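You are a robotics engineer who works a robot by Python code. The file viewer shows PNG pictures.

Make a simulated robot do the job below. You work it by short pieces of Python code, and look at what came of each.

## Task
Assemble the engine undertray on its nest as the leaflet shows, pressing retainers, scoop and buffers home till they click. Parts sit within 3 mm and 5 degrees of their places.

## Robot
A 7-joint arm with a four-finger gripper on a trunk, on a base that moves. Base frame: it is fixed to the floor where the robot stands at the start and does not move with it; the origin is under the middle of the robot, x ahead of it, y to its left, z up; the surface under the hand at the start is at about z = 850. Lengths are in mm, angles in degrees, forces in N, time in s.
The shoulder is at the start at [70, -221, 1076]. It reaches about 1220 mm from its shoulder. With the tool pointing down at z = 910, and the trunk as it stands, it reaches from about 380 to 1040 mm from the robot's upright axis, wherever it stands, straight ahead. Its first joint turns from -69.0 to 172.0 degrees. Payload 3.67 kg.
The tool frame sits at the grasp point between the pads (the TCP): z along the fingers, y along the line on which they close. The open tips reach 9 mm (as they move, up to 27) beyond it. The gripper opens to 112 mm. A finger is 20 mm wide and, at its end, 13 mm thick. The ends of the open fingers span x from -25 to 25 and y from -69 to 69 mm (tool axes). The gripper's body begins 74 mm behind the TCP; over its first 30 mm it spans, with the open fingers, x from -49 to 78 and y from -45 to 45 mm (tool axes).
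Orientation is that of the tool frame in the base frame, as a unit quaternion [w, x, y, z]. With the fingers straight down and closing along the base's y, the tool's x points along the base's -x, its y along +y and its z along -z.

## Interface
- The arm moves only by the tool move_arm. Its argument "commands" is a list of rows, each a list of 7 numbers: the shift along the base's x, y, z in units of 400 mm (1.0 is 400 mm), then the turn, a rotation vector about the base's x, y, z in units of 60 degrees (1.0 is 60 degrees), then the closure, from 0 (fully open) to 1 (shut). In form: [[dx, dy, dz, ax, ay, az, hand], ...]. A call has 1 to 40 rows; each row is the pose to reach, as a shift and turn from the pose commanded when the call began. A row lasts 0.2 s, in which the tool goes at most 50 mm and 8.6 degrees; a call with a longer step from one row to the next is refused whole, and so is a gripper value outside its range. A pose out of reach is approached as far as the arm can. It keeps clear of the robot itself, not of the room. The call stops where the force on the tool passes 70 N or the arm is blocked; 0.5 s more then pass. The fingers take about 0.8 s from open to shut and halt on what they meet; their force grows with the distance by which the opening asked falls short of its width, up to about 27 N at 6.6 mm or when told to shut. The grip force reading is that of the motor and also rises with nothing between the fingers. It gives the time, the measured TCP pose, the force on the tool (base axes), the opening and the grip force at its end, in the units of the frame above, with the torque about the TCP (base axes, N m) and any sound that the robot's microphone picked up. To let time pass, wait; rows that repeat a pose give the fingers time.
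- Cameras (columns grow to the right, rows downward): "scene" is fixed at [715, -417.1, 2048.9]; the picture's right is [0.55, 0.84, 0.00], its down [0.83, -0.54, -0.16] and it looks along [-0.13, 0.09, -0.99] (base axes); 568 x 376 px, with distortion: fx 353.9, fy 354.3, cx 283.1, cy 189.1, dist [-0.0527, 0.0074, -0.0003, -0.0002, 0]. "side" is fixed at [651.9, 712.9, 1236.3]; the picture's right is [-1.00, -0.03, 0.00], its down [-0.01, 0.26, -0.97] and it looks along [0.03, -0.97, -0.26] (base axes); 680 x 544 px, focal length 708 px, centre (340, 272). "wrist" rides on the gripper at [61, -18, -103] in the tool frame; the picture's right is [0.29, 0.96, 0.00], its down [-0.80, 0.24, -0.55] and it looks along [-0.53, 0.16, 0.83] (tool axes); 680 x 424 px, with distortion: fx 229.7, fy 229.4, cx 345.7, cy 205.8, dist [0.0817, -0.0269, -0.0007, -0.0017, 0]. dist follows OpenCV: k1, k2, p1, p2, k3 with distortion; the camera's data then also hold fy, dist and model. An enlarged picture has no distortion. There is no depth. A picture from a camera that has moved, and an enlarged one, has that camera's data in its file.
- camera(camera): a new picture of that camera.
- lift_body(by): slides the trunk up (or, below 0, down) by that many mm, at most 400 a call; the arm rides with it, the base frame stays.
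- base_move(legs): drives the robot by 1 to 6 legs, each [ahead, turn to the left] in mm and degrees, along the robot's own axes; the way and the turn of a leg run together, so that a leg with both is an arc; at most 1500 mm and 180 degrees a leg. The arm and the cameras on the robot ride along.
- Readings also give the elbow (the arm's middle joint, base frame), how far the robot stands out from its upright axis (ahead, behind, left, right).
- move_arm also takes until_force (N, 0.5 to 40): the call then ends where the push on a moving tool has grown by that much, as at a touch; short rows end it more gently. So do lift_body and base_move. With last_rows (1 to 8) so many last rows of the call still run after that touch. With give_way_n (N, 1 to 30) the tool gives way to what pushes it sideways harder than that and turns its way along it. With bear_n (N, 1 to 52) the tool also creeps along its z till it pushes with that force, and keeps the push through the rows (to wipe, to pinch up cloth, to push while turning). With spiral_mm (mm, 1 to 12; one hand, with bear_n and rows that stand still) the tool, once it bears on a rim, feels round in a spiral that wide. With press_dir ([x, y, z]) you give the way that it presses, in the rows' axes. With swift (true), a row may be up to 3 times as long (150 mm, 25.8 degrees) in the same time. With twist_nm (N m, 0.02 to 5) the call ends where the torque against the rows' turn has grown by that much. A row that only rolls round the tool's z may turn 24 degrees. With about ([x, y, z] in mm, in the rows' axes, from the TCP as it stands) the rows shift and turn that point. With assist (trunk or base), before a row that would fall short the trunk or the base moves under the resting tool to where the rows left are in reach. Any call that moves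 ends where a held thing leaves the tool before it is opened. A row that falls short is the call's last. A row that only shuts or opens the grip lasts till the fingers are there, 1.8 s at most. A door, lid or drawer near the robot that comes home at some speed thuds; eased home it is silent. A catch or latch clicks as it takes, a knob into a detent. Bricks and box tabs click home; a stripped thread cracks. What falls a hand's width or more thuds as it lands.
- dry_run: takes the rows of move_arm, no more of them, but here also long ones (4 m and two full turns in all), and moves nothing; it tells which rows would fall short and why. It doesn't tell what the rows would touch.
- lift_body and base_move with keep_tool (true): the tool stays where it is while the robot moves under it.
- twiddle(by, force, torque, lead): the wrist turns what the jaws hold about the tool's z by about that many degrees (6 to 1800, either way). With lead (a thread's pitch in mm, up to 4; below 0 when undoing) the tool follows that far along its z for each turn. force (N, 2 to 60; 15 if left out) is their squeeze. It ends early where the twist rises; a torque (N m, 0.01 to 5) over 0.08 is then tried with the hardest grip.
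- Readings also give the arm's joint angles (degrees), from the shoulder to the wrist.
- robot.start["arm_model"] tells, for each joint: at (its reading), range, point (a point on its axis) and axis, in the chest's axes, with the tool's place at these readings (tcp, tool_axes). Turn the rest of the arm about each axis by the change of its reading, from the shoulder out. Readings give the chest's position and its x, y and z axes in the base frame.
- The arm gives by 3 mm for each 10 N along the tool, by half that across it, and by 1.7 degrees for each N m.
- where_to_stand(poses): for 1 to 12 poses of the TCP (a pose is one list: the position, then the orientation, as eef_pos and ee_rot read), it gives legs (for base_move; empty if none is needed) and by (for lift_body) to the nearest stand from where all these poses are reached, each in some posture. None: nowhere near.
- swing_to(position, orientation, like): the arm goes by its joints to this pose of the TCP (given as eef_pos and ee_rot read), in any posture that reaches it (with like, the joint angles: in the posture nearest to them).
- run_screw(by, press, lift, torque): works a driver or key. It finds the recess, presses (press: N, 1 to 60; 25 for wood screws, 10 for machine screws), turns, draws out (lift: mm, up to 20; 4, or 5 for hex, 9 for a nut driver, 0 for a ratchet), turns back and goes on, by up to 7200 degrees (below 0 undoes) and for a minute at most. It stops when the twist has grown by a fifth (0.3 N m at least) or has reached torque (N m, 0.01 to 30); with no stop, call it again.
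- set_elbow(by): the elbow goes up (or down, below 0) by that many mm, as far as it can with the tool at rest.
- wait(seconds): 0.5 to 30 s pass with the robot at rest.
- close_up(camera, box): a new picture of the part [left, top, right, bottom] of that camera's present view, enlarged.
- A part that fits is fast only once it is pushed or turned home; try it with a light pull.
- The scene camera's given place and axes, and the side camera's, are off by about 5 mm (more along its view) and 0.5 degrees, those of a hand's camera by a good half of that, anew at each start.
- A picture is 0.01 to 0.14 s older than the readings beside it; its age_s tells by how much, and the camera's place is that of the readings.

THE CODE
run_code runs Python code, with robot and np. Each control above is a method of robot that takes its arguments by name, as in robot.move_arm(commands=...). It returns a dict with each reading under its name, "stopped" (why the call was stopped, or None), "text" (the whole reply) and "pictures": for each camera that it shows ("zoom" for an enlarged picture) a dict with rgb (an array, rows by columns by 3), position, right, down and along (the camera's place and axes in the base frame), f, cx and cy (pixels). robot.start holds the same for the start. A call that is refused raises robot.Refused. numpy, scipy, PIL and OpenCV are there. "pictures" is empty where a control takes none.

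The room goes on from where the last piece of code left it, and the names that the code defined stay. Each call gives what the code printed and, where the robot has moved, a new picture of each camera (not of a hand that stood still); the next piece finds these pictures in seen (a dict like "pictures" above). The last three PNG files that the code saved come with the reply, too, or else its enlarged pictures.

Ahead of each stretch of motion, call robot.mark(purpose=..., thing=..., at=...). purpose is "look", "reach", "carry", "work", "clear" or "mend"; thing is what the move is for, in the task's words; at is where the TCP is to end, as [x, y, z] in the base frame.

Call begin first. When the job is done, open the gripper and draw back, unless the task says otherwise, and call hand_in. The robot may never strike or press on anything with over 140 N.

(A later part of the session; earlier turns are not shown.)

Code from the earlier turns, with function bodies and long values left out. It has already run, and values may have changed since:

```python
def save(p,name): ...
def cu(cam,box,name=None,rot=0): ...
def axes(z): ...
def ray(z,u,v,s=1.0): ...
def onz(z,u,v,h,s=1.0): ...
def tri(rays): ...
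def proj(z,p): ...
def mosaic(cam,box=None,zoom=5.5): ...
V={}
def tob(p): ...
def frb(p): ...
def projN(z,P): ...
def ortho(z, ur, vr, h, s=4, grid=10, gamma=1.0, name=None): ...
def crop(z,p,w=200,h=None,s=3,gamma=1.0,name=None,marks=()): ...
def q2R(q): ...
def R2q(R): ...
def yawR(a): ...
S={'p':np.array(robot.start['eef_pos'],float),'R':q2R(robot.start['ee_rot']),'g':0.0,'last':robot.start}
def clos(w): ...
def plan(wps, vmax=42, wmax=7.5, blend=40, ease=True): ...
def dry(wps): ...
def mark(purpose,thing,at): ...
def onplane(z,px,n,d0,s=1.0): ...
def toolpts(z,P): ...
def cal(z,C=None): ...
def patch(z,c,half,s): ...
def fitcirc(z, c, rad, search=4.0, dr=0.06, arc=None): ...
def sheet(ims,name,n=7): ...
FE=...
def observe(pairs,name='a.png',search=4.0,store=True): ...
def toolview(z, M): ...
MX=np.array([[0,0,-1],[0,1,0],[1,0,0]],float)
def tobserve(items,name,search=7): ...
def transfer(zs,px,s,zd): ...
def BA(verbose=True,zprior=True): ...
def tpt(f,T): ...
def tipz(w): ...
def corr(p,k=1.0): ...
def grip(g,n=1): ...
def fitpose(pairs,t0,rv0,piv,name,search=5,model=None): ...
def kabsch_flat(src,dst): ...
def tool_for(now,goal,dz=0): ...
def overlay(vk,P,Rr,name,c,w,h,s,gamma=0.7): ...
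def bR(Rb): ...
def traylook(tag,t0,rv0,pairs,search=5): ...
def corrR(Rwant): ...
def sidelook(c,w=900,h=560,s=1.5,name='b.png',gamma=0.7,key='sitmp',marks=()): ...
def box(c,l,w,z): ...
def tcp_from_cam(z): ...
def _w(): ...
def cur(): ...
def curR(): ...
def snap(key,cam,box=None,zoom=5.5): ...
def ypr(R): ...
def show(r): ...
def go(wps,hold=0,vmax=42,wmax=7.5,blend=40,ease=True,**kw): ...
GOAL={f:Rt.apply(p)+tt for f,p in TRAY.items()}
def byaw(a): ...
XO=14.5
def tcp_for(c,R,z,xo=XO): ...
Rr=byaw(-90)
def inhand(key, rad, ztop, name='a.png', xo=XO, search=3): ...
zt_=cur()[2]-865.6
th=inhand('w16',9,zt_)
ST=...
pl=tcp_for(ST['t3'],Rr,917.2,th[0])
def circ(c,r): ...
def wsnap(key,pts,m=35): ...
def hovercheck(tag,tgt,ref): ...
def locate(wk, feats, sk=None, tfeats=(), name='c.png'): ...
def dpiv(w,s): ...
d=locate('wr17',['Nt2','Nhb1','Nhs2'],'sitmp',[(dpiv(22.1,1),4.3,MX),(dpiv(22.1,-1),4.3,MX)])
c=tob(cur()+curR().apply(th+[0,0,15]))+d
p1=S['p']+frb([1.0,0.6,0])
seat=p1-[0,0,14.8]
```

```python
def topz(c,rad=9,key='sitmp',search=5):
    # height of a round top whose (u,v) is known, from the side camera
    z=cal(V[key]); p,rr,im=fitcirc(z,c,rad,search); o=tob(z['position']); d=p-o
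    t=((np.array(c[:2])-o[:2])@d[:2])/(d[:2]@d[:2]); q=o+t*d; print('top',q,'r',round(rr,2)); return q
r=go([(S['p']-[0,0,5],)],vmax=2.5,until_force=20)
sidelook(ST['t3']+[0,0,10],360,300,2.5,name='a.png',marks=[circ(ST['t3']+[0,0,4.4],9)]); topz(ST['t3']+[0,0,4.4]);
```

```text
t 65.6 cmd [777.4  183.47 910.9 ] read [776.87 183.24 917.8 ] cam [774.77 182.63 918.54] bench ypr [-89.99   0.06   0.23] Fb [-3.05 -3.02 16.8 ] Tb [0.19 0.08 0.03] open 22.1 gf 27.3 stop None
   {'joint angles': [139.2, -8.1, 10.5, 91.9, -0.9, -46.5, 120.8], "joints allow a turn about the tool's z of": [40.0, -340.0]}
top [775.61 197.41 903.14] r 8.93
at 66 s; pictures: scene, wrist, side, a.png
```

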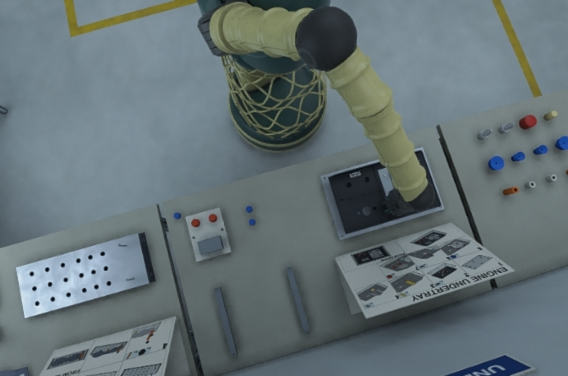

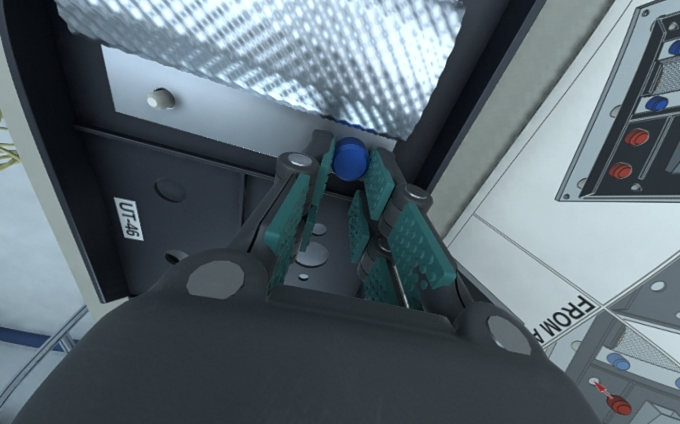

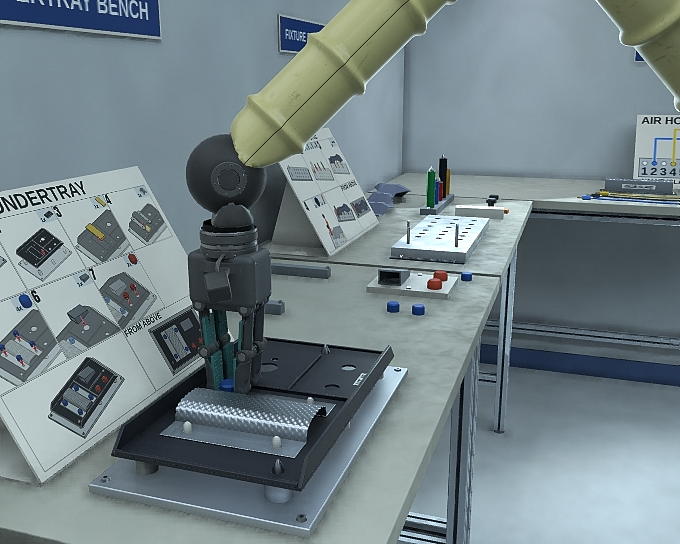

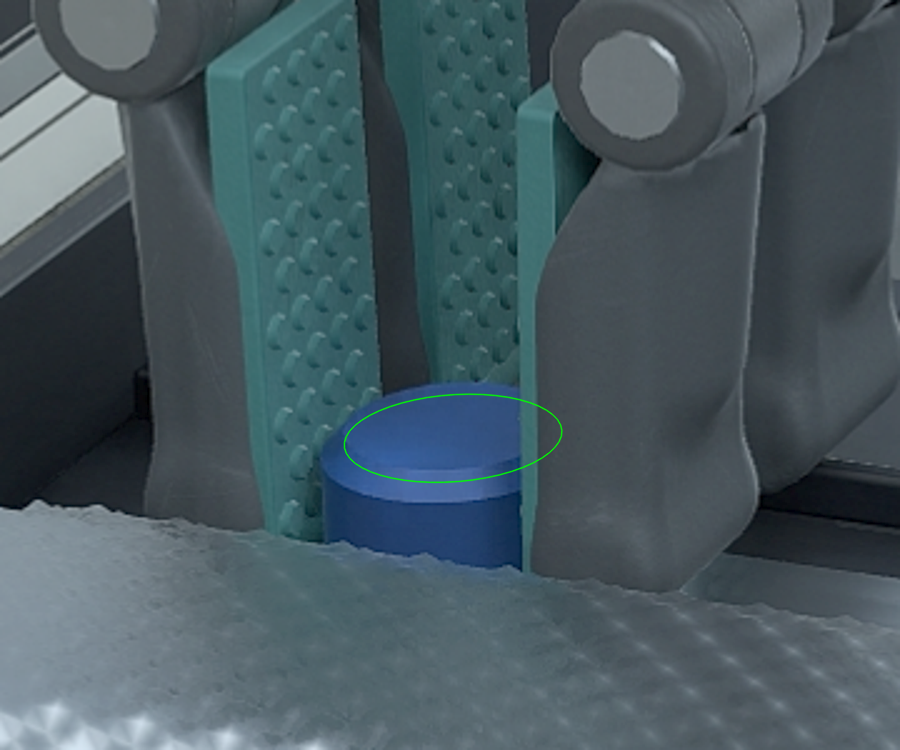

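```python
p=S['p'].copy(); p[2]=920.5
mark('work','retainer',p)
r=go([(p,)],vmax=5,hold=3,ease=False)
sidelook([726,225,895],1200,700,1.2,name='a.png',marks=[circ(ST[k],2) for k in ST]+[circ(GOAL['hs0'],15)]); topz(ST['t3']+[0,0,6.4]);
z=cal(V['si0'])
crop(z,frb(FE['c1'][0]-[0,0,7]),160,140,6,0.7,'b.png',[circ(FE['c1'][0],9),circ(FE['c1'][0]-[0,0,15],11)]);
crop(cal(V['si15']),frb(ST['t1']),300,240,4,0.7,'c.png',[circ(ST['t1'],2),circ([675.3,291,887.06],4.8),box([725.3,244.2],148,124,885.56)]);
```

```text
t 66.6 cmd [777.4  183.47 920.5 ] read [777.31 183.17 918.7 ] cam [775.21 183.57 918.91] bench ypr [-89.94   0.04  -0.3 ] Fb [-2.57 -1.52 -3.6 ] Tb [-0.07 -0.07  0.01] open 22.1 gf 27.3 stop None
   {'mean force': [-2.32, -0.57, -3.38], 'joint angles': [139.4, -8.5, 10.3, 91.9, -0.8, -47.0, 120.9], "joints allow a turn about the tool's z of": [40.0, -340.0]}
top [775.69 197.45 904.14] r 8.92
at 67 s; pictures: scene, wrist, side, a.png, b.png, c.png
```

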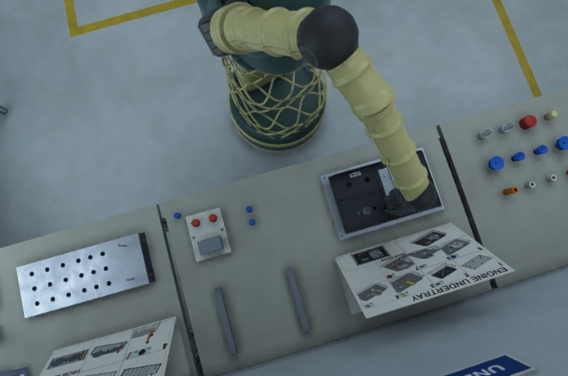

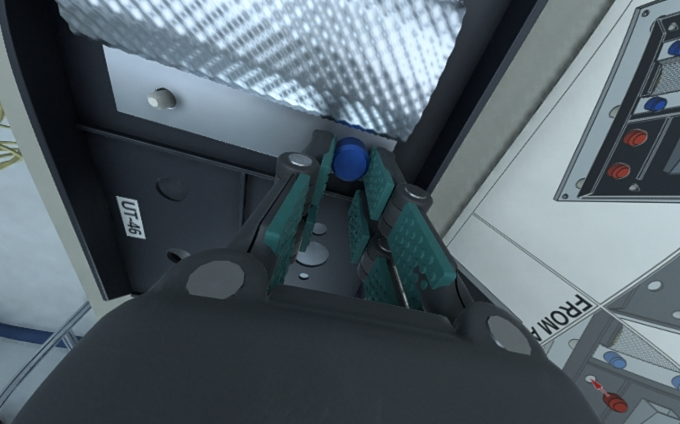

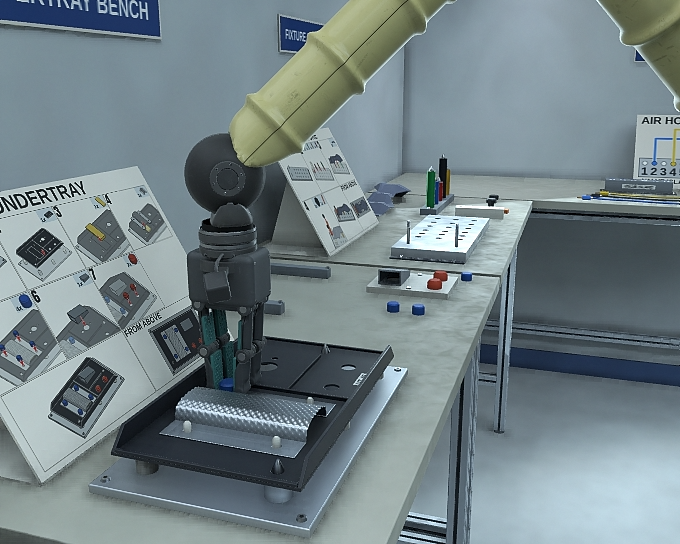

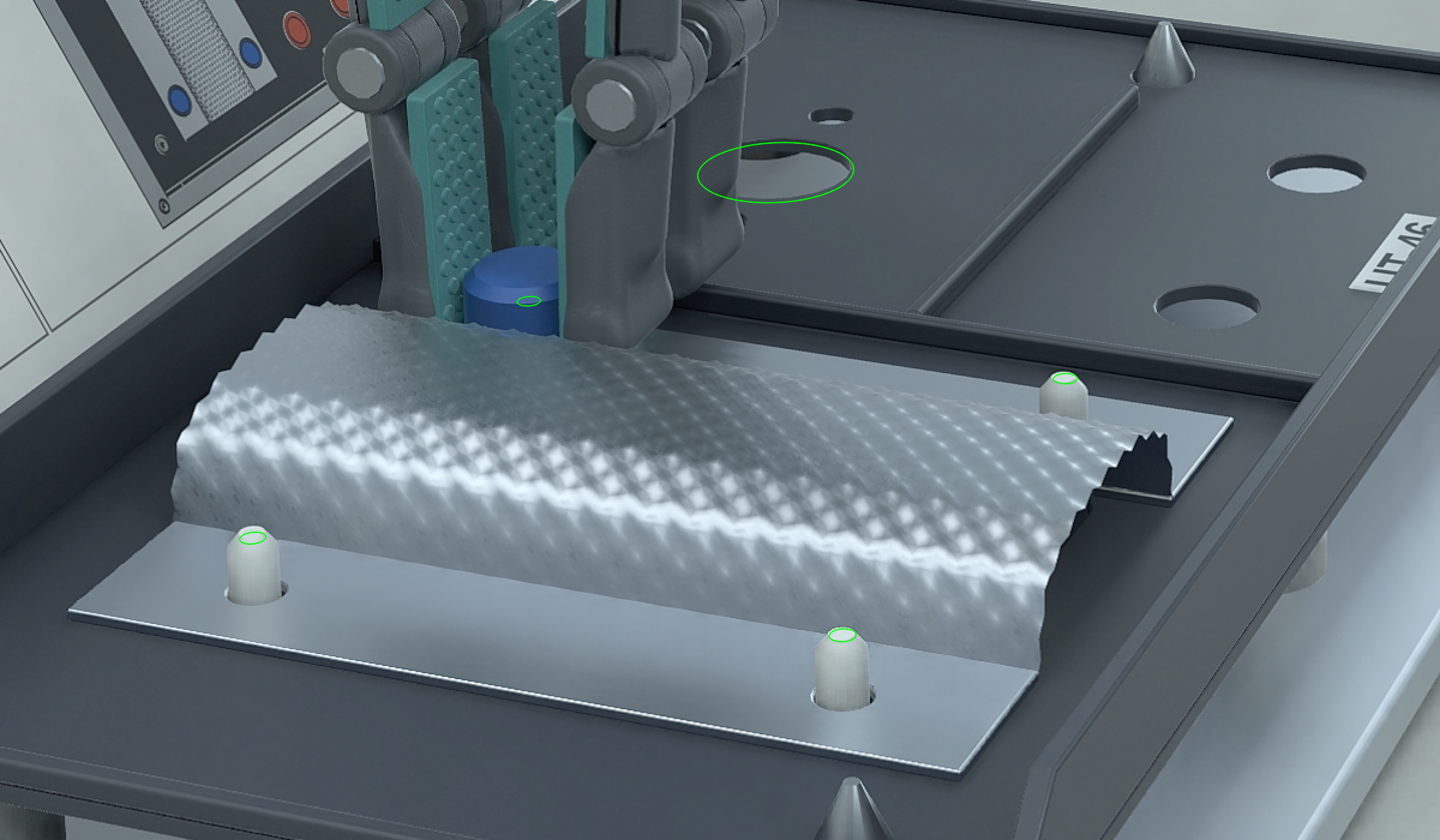

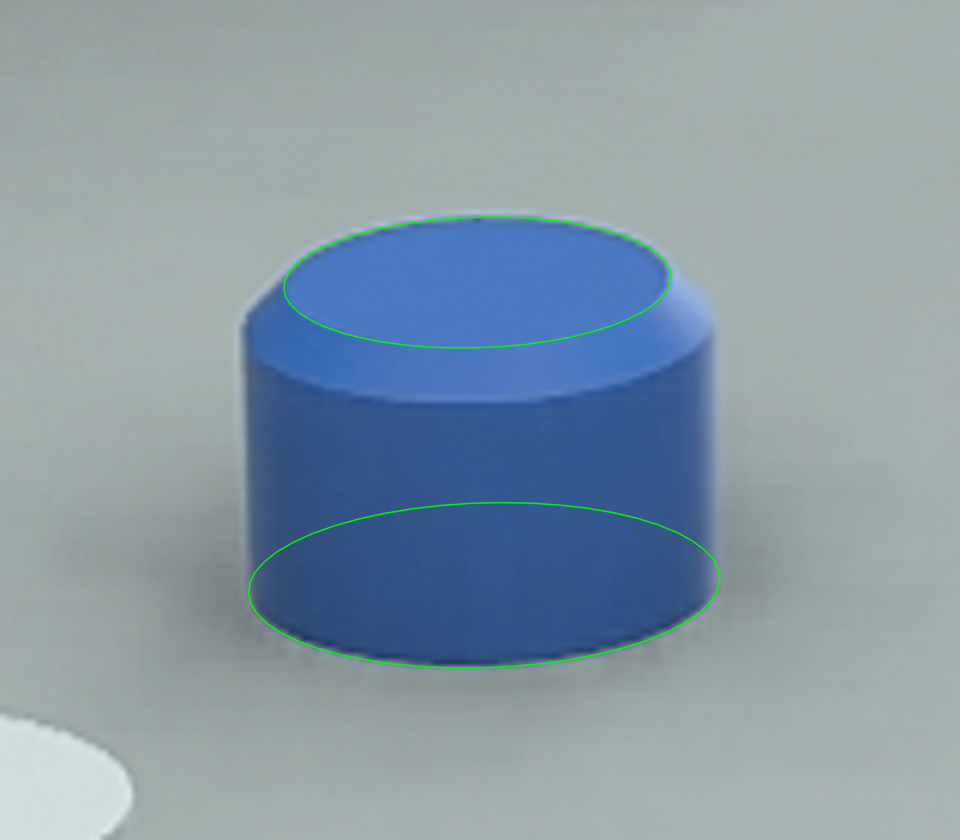

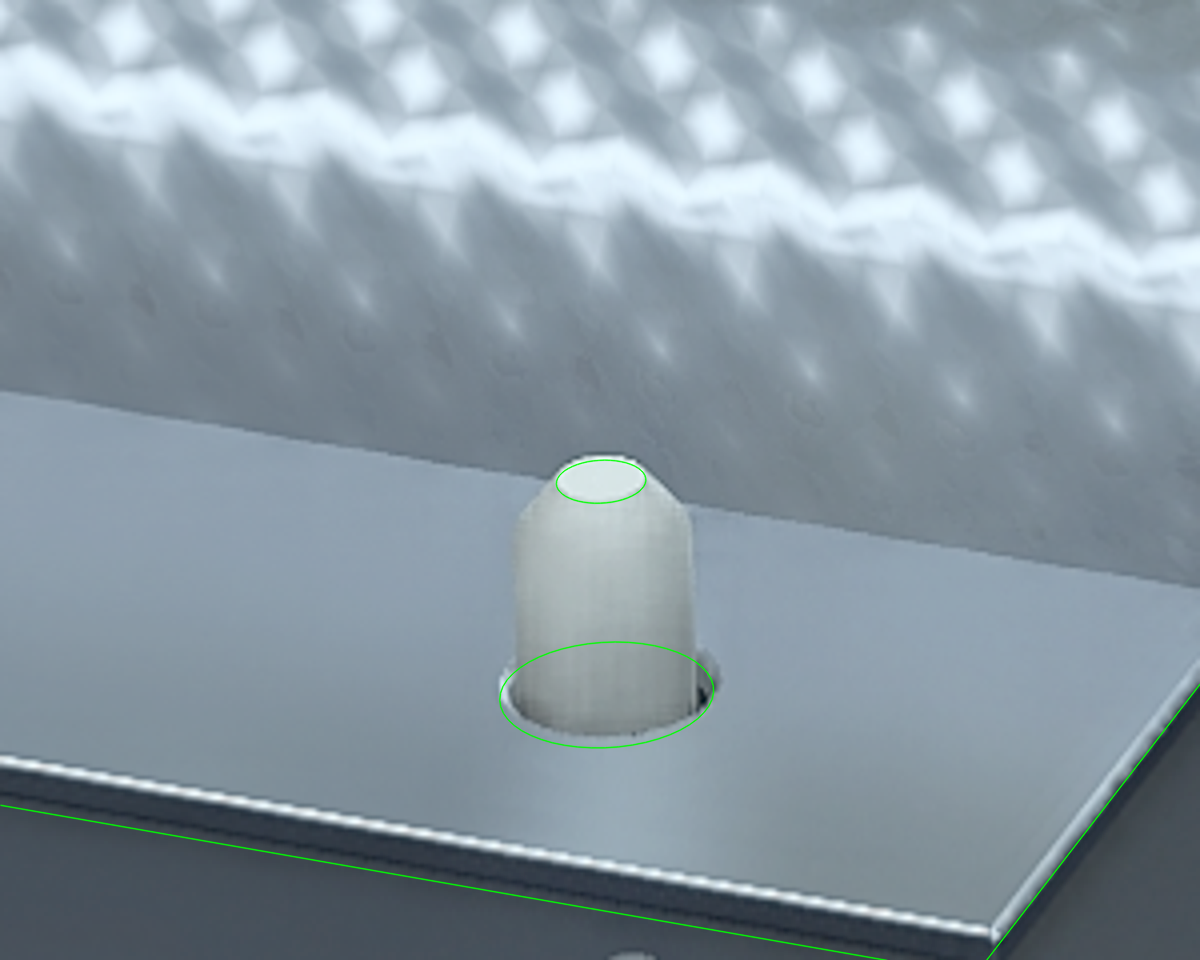

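```python
def release(thing,w,dz=-1.5):
    mark('clear',thing,cur()+[0,0,50])
    g0=S['g']
    r=robot.move_arm(commands=[[0,0,dz/400,0,0,0,g0],[0,0,dz/400,0,0,0,clos(w)]]); S['p']=S['p']+[0,0,dz]; S['g']=clos(w); S['last']=r; show(r)
def reach(f,R,z,thing,w=30,xo=XO,above=16,zc=968):
    pk=tcp_for(FE[f][0],R,z,xo); mark('reach',thing,pk)
    up=S['p'].copy(); up[2]=zc; ov=pk.copy(); ov[2]=zc
    go([(up,),(ov,R,clos(w)),(pk+frb([0.8,0,above]),)],blend=35)
    snap('wp'+f,'wrist',[285,95,415,205],5)
    o=observe([('wp'+f,f)],'a.png',3.5,store=False); c=list(o.values())[0]
    rel=tob(tcp_for(c,R,z,xo)-cur()); print('to go',rel); return rel
release('retainer',30)
rel=reach('c2',Rr,882,'retainer')
sidelook([726,225,895],1200,700,1.2,name='b.png',marks=[circ(ST[k],2) for k in ST]+[circ(GOAL['hs0'],15)]); topz(ST['t3']+[0,0,5.4]);
```

```text
t 67.3 cmd [777.4  183.47 919.  ] read [777.78 183.   919.2 ] cam [775.71 183.41 919.41] bench ypr [-89.95  -0.03  -0.28] Fb [ 0.12 -0.38  0.7 ] Tb [0.03 0.01 0.  ] open 30.1 gf 0.0 stop None
   {'joint angles': [139.5, -8.5, 10.2, 91.9, -0.8, -46.9, 120.9], "joints allow a turn about the tool's z of": [40.0, -340.0]}
t 71.1 cmd [ 701.11 -288.54  898.  ] read [ 699.02 -290.31  897.1 ] cam [ 698.34 -289.86  897.73] bench ypr [-90.07  -0.    -0.21] Fb [-0.43  0.39 -0.4 ] Tb [-0.02 -0.02 -0.02] open 30.1 gf 0.2 stop None
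   {'joint angles': [156.0, 21.4, -18.4, 118.2, -20.6, -33.4, 98.5], "joints allow a turn about the tool's z of": [140.0, -310.0]}
to go [  0.96   1.35 -15.73]
top [775.65 197.43 903.07] r 8.99
at 71 s; pictures: scene, wrist, side, a.png, b.png
```

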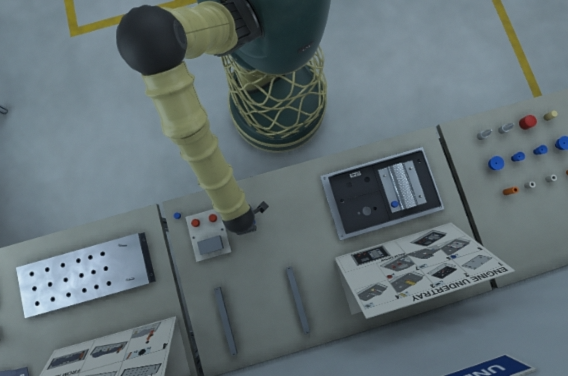

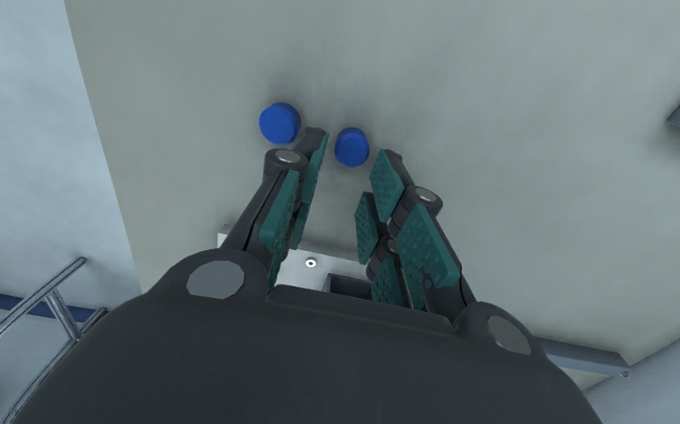

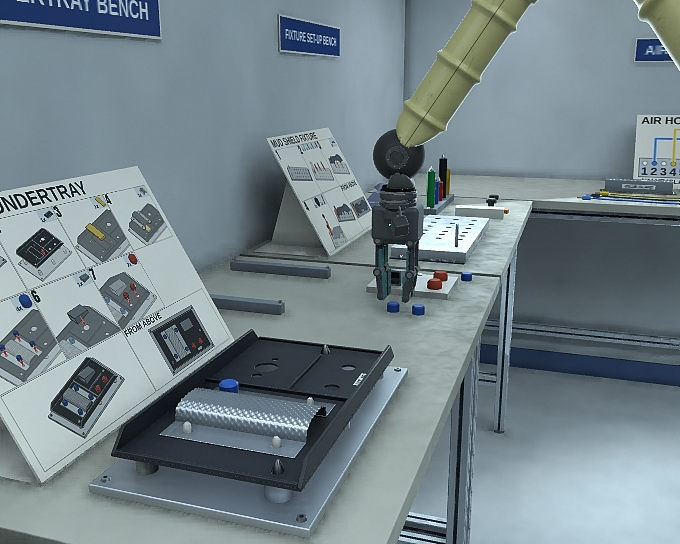

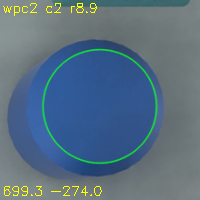

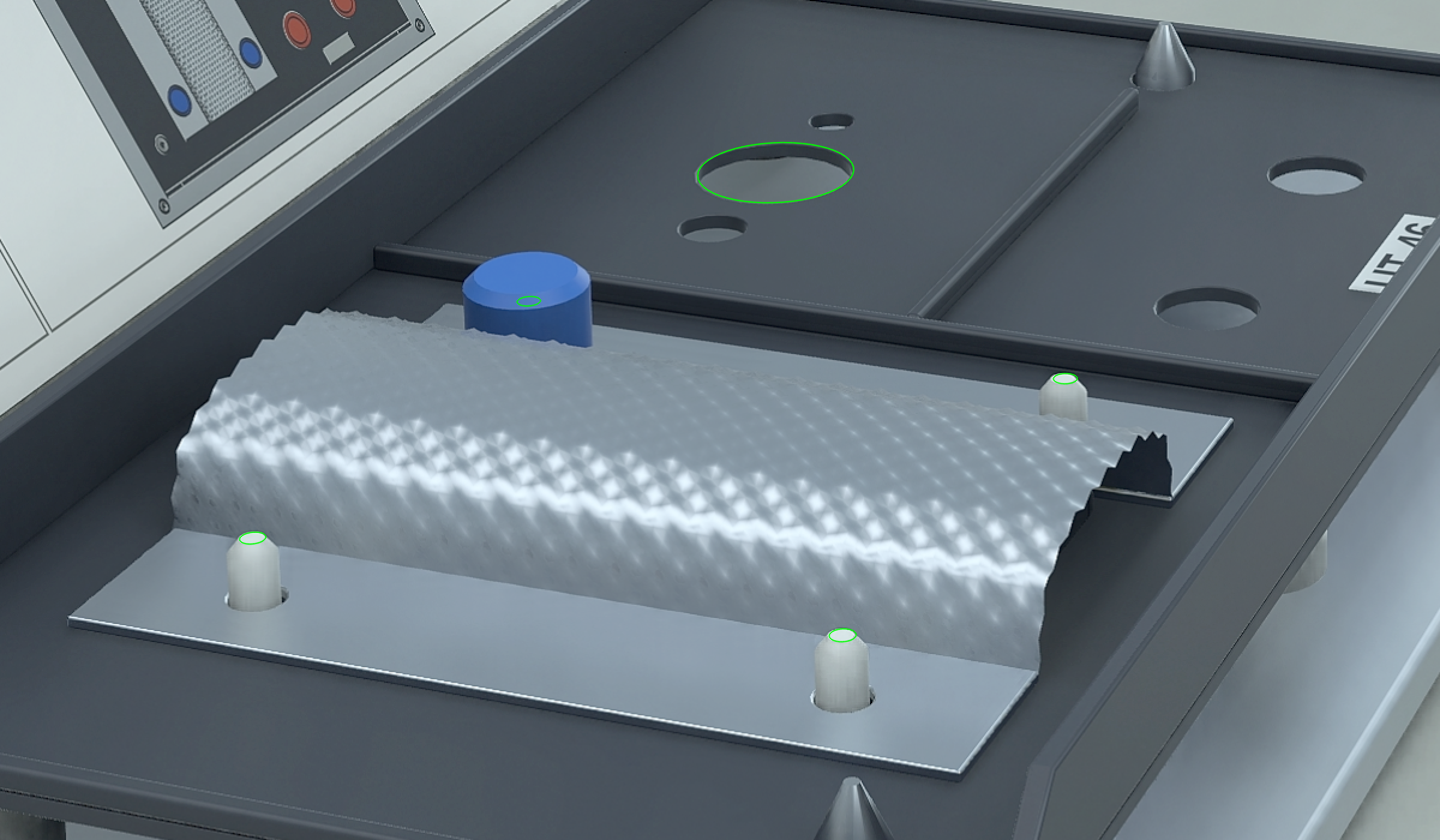

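```python
def take(rel,k=0.6):
    go([(S['p']+frb([k*rel[0],k*rel[1],rel[2]]),)],vmax=8); grip(1.0,1)
def inhand_auto(rad,z0,name='a.png',xo=XO):
    # depth from the apparent radius
    t=inhand('wh',rad,z0,name,xo); return t
take(rel)
zt_=(cur()[2]+S['p'][2]-0.3)/2-865.6
th=inhand('wh',9,zt_)
pl=tcp_for(ST['t2'],Rr,903.1+zt_,th[0])
wps=[(S['p']+[0,0,80],),(pl+[0,0,43],),(pl+frb([1.5,0.3,14]),)]
rows,_=plan(wps,vmax=34,blend=30); t=robot.dry_run(commands=rows)['text']; print(t)
FE['R3']=(np.array([775.6,197.4,903.1]),9)
def hover(tgt,feats,base=15,rad=9,rbase=11):
    global th
    th=inhand('wh',rad,zt_)
    wsnap('wr',[FE[f][0] for f in feats],25)
    sidelook(np.array(tgt)+[0,0,30],420,500,2)
    sx=np.sign((curR().apply([1,0,0]))[1])
    M=MX if sx>0 else np.diag([1.,-1,-1])@MX
    w=S['last']['opening']
    d=locate('wr',feats,'sitmp',[(np.array(dpiv(w,s))*[sx,1,1],4.3,M) for s in (1,-1)])
    c=tob(cur()+curR().apply(th))-[0,0,base]+d; need=np.array(tgt)-c; print('base',c,'need',need)
    crop(cal(V['sitmp']),frb(c),360,300,2.5,0.7,'b.png',[circ(tgt,2),circ(c,rbase),circ(c+[0,0,base],rad)]); return need
if 'every row' in t:
    mark('carry','retainer',pl)
    r=go(wps,vmax=34,blend=30)
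    need=hover(ST['t2'],['R3','Nhs1'])
```

```text
t 72.2 cmd [ 701.69 -287.73  882.27] read [ 699.95 -288.56  881.9 ] cam [ 700.04 -288.13  882.39] bench ypr [-89.98  -0.06  -0.16] Fb [ 0.58 -0.87  0.6 ] Tb [ 0.04  0.   -0.01] open 30.1 gf 0.0 stop None
   {'joint angles': [154.3, 21.5, -18.2, 118.3, -20.5, -31.6, 98.5], "joints allow a turn about the tool's z of": [140.0, -310.0]}
t 72.8 cmd [ 701.69 -287.73  882.27] read [ 700.04 -288.85  881.8 ] cam [ 700.23 -288.34  882.27] bench ypr [-89.98  -0.06  -0.14] Fb [ 0.1   0.03 -0.2 ] Tb [-0.02 -0.01  0.02] open 21.8 gf 27.2 stop None
   {'mean force': [-0.29, -0.37, 0.29], 'joint angles': [154.3, 21.6, -18.2, 118.3, -20.5, -31.7, 98.5], "joints allow a turn about the tool's z of": [140.0, -310.0]}
in hand [14.39  0.01 16.52] r 8.97
every row is in reach
t 77.0 cmd [676.9  183.01 933.62] read [675.87 183.21 932.4 ] cam [674.69 183.02 932.12] bench ypr [-90.12  -0.05  -0.01] Fb [ 0.43 -0.39  0.1 ] Tb [-0.02  0.   -0.01] open 21.8 gf 26.6 stop None
   {'joint angles': [148.1, -10.3, 14.2, 105.4, 1.4, -41.3, 123.4], "joints allow a turn about the tool's z of": [20.0, -350.0]}
in hand [14.37  0.01 16.52] r 8.98
delta [-0.05  0.53  0.84] [1.1, 2.53, 0.54, 1.04]
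base [674.7  197.92 901.44] need [ 0.7  -0.82 -3.79]
at 77 s; pictures: scene, wrist, side, a.png, c.png, b.png
```

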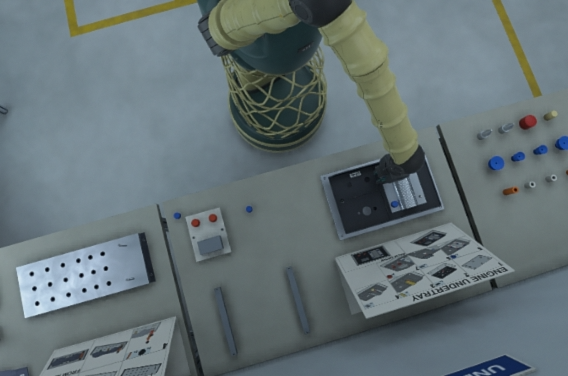

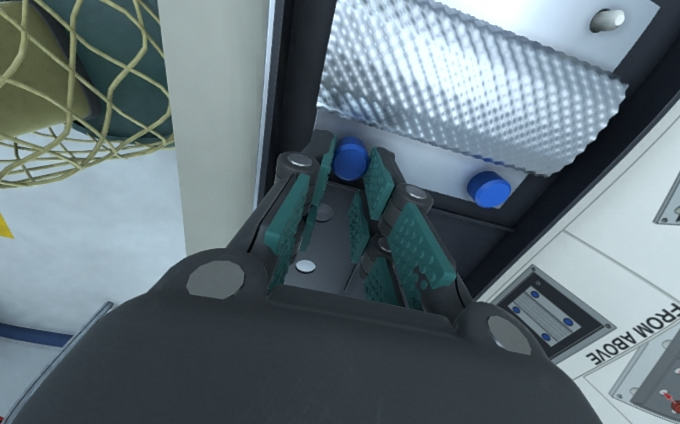

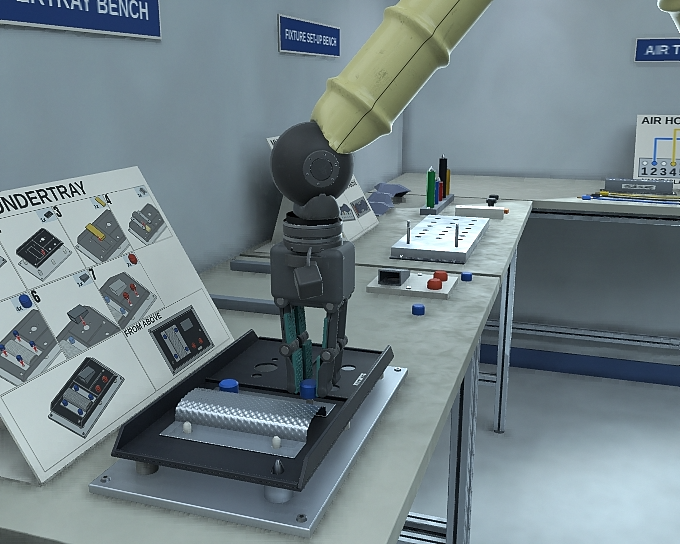

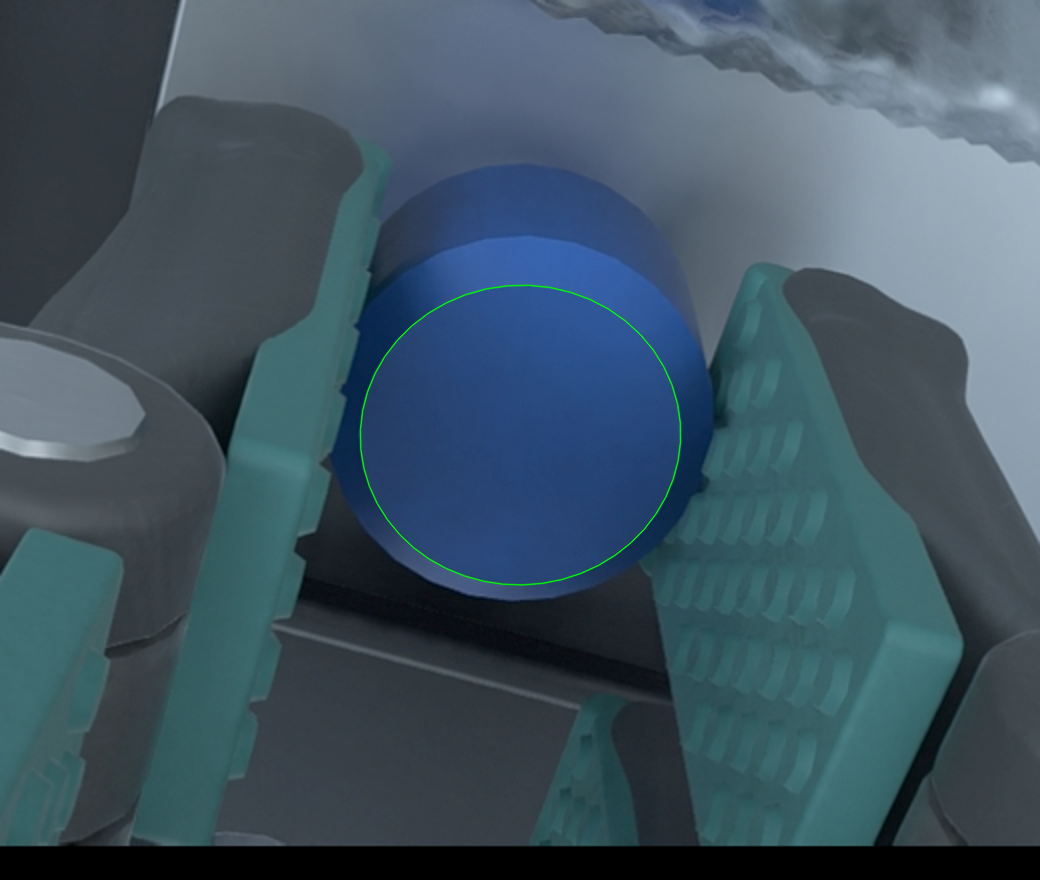

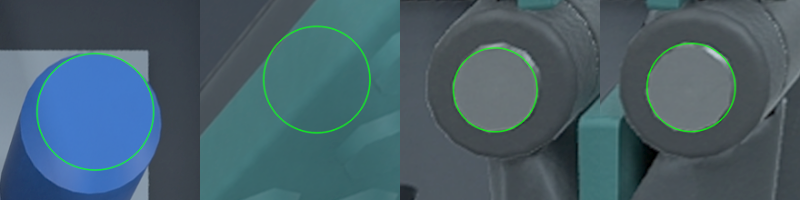

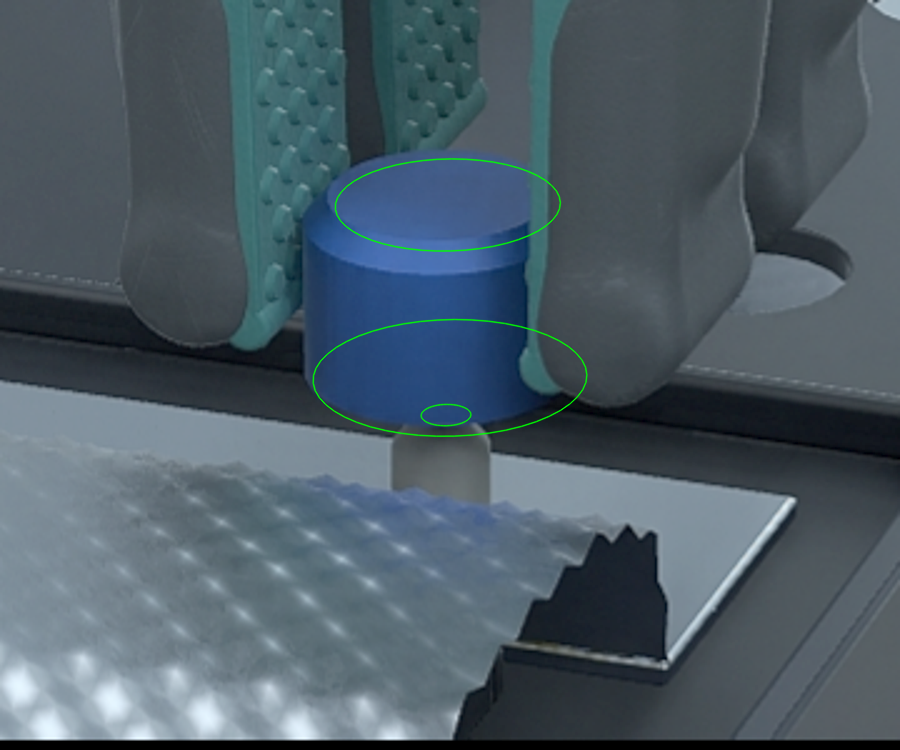

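```python
for k in ST: ST[k][0]+=0.25; FE['N'+k]=(ST[k].copy(),2.05)
need=hover(ST['t2'],['R3','Nt4','Nhb2'])
def press(thing,need,drop,extra=5.5,F=22,k=0.8):
    p1=S['p']+frb([k*need[0],k*need[1],0]); seat=p1-[0,0,drop]
    mark('work',thing,seat)
    r=go([(p1-[0,0,1.5],),(seat-[0,0,extra],)],vmax=3.5,blend=1,until_force=F)
    return r,seat
def pull(thing,seat,up=2.0):
    p=seat+[0,0,up]; mark('work',thing,p); return go([(p,)],vmax=5,hold=2,ease=False)
if np.hypot(*need[:2])<1.8:
    r,seat=press('retainer',need,-need[2]+9.55)
    sidelook(ST['t2']+[0,0,10],360,300,2.5,name='a.png',marks=[circ(ST['t2']+[0,0,5.4],9)]); q=topz(ST['t2']+[0,0,5.4])
    if r.get('heard') and q[2]<903.5: pull('retainer',seat)
```

```text
in hand [14.37  0.01 16.52] r 8.98
delta [ 0.86 -0.47  1.14] [0.14, 0.15, 0.21, 0.32, 0.3]
base [675.61 196.92 901.74] need [ 0.04  0.18 -4.09]
t 79.1 cmd [676.93 183.15 914.48] read [675.63 182.61 918.7 ] cam [674.09 183.   918.63] bench ypr [-90.13  -0.3    0.16] Fb [ 0.85 -1.41 13.6 ] Tb [0.16 0.03 0.04] open 21.8 gf 27.0 stop None
   {'joint angles': [147.0, -10.1, 14.3, 105.8, 0.6, -39.5, 124.1], "joints allow a turn about the tool's z of": [10.0, -350.0], 'heard': 'snap'}
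top [675.59 197.08 903.04] r 8.96
t 79.9 cmd [676.93 183.15 921.98] read [675.95 182.61 919.9 ] cam [675.87 182.51 920.25] bench ypr [-90.02   0.23  -0.11] Fb [-0.25  0.13 -3.4 ] Tb [-0.02  0.1   0.01] open 21.8 gf 26.5 stop None
   {'mean force': [-0.36, 0.39, -2.85], 'joint angles': [147.0, -10.1, 14.3, 105.5, 0.6, -40.4, 124.0], "joints allow a turn about the tool's z of": [10.0, -350.0]}
at 80 s; pictures: scene, wrist, side, c.png, b.png, a.png
```

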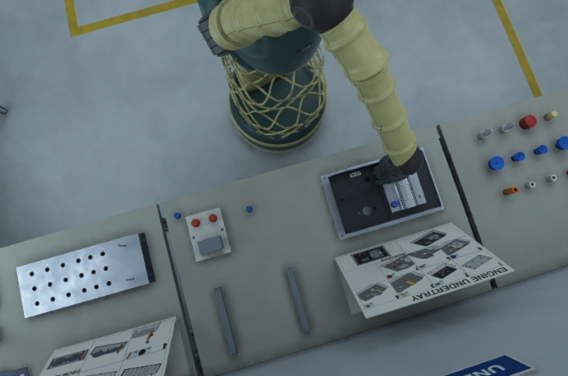

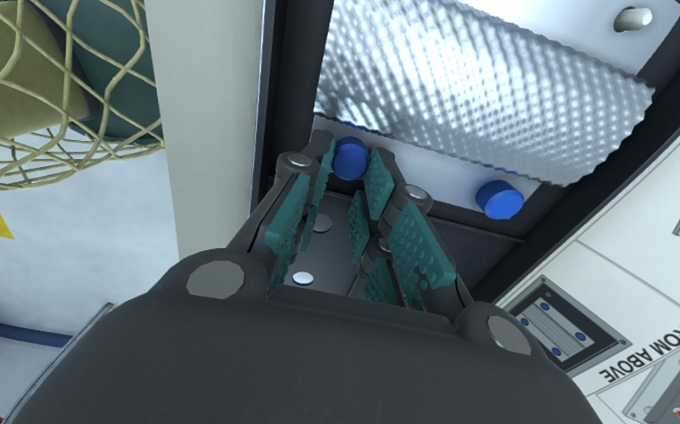

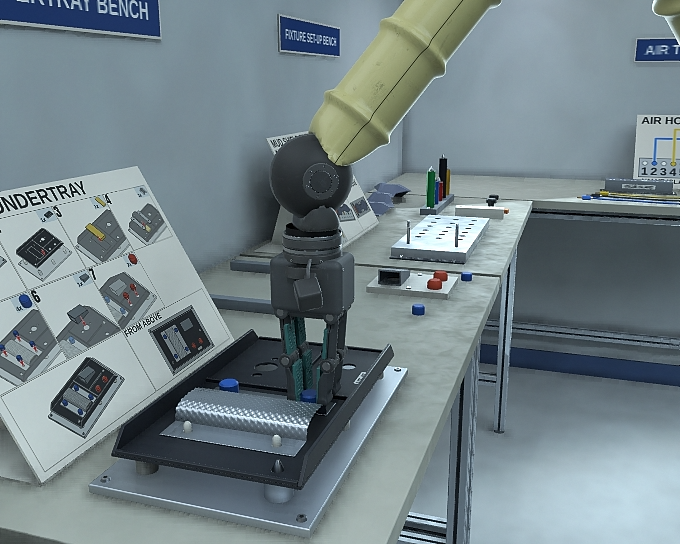

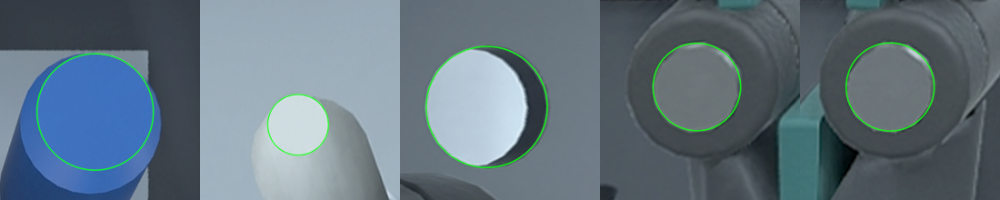

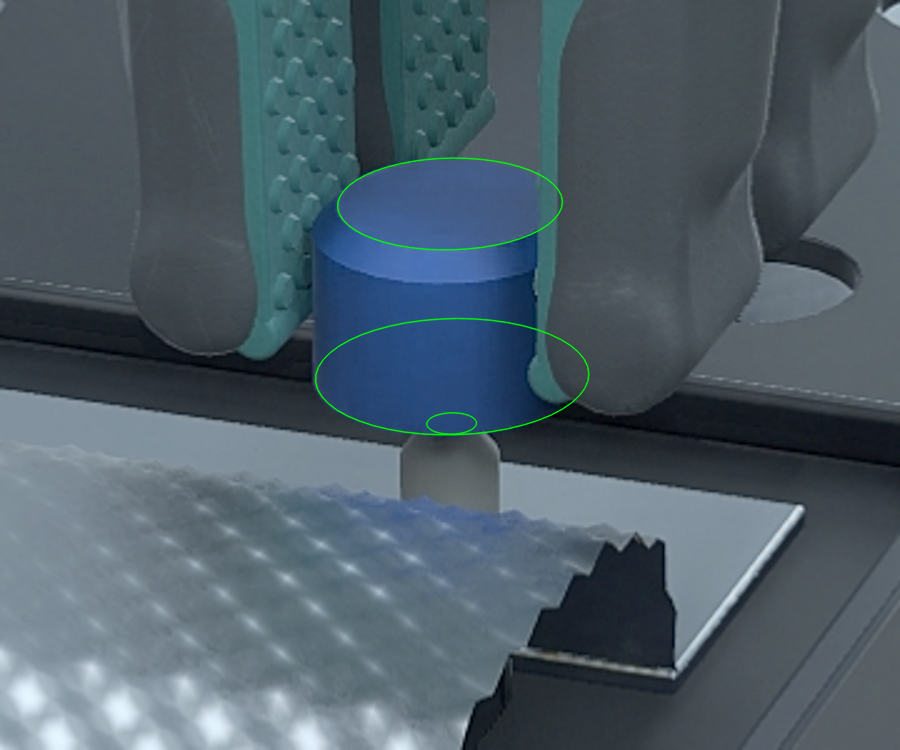

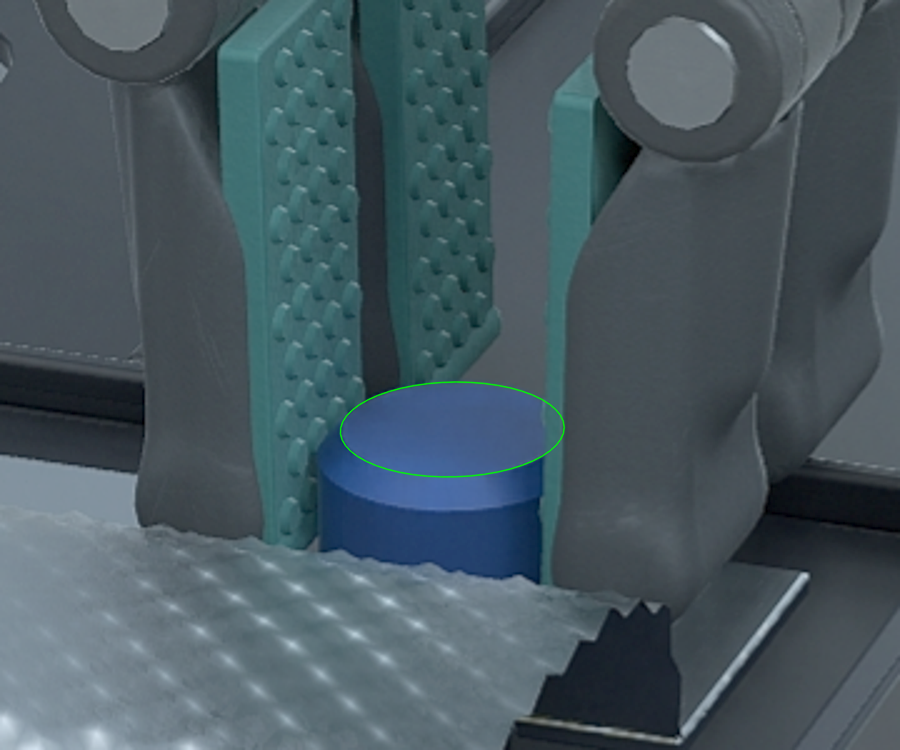

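```python
FE['R2']=(np.array([675.6,197.1,903.05]),9)
release('retainer',30,-2)
rel=reach('c3',byaw(0),882,'retainer')
assert np.hypot(*rel[:2])<3.5
take(rel)
zt_=(cur()[2]+S['p'][2]-0.3)/2-865.6
th=inhand('wh',9,zt_)
Rl=byaw(90)
pl=tcp_for(ST['t4'],Rl,903.1+zt_,th[0])
wps=[(S['p']+[0,0,80],),(pl+[0,0,43],Rl),(pl+frb([1.5,0.3,14]),)]
rows,_=plan(wps,vmax=34,blend=30); t=robot.dry_run(commands=rows)['text']; print(t)
```

```text
t 80.6 cmd [676.93 183.15 919.98] read [675.57 182.81 919.6 ] cam [675.44 182.69 919.95] bench ypr [-90.03   0.25  -0.12] Fb [-0.36 -0.53  0.1 ] Tb [ 0.01 -0.02  0.  ] open 30.1 gf 0.2 stop None
   {'joint angles': [147.0, -10.1, 14.3, 105.5, 0.7, -40.4, 124.0], "joints allow a turn about the tool's z of": [10.0, -350.0]}
t 84.4 cmd [ 670.64 -272.83  898.  ] read [ 668.39 -273.22  897.2 ] cam [ 669.89 -273.06  898.61] bench ypr [ 0.05 -0.08  0.07] Fb [ 0.57 -0.14 -0.6 ] Tb [-0.02  0.02 -0.06] open 30.1 gf 0.1 stop None
   {'joint angles': [163.1, 39.8, -7.9, 122.6, -53.6, -44.7, 38.3], "joints allow a turn about the tool's z of": [230.0, -220.0]}
to go [  0.32   0.03 -16.61]
t 85.5 cmd [ 670.84 -272.81  881.39] read [ 669.75 -274.27  880.6 ] cam [ 669.74 -273.81  880.61] bench ypr [-0.05  0.01  0.07] Fb [ 0.39  0.43 -0.3 ] Tb [-0.02  0.01  0.04] open 30.1 gf 0.1 stop None
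   {'joint angles': [161.1, 39.6, -8.1, 122.7, -54.4, -42.6, 38.8], "joints allow a turn about the tool's z of": [230.0, -220.0]}
t 86.3 cmd [ 670.84 -272.81  881.39] read [ 669.81 -273.1   879.4 ] cam [ 669.89 -272.76  881.64] bench ypr [-0.03 -0.01  0.1 ] Fb [-0.1   1.01  1.1 ] Tb [0.01 0.02 0.01] open 22.2 gf 26.6 stop None
   {'mean force': [-0.03, 0.53, 0.38], 'joint angles': [161.2, 39.6, -8.1, 122.7, -54.3, -42.6, 38.8], "joints allow a turn about the tool's z of": [230.0, -220.0]}
in hand [14.58  0.01 15.77] r 8.98
every row is in reach
at 86 s; pictures: scene, wrist, side, a.png
```

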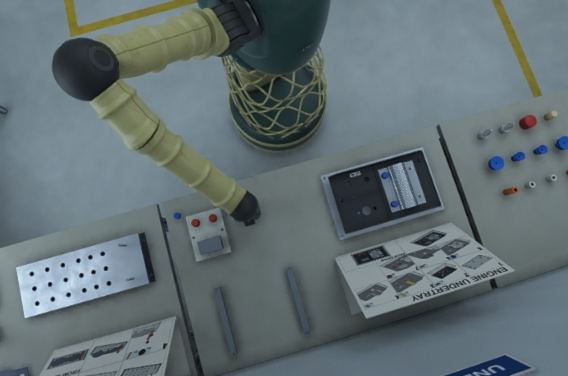

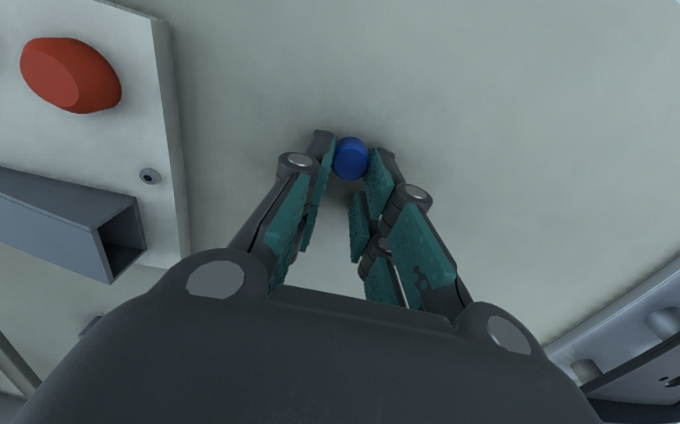

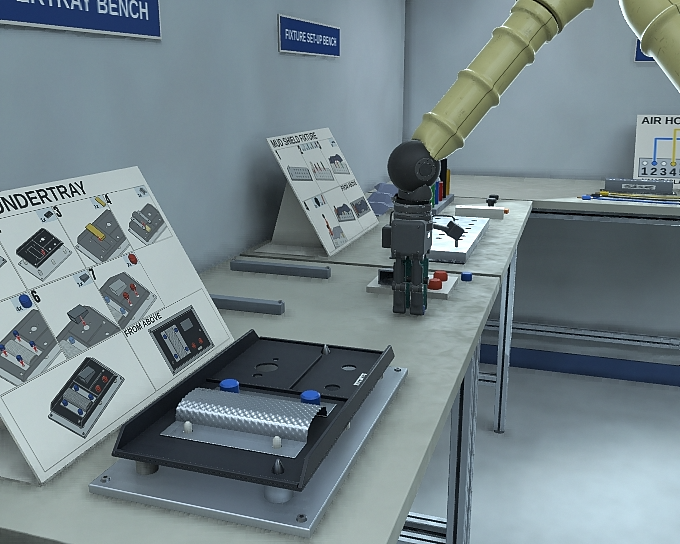

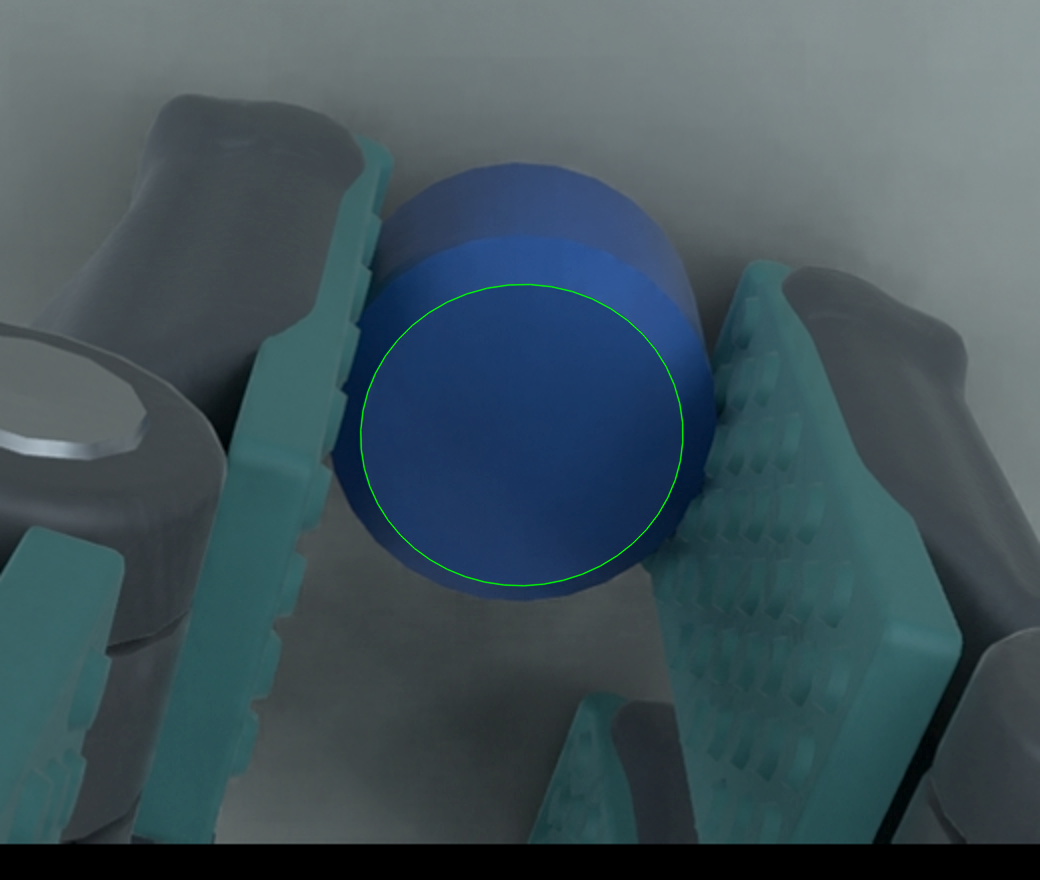

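```python
mark('carry','retainer',pl)
r=go(wps,vmax=36,blend=30)
need=hover(ST['t4'],['Nt1'])
```

```text
t 90.9 cmd [776.95 306.08 932.87] read [776.19 305.17 930.9 ] cam [776.33 307.28 931.42] bench ypr [89.63  0.09 -0.1 ] Fb [-0.24 -0.91 -0.6 ] Tb [-0.01 -0.01  0.06] open 22.2 gf 27.2 stop None
   {'joint angles': [122.1, 6.9, 47.2, 79.1, -47.0, -65.4, -23.0], "joints allow a turn about the tool's z of": [180.0, -160.0]}
in hand [14.61  0.01 15.77] r 8.98
delta [-0.83 -1.76  0.26] [0.4, 0.39, 0.68]
base [775.37 290.89 900.94] need [ 0.08  0.31 -3.29]
at 91 s; pictures: scene, wrist, side, a.png, c.png, b.png
```

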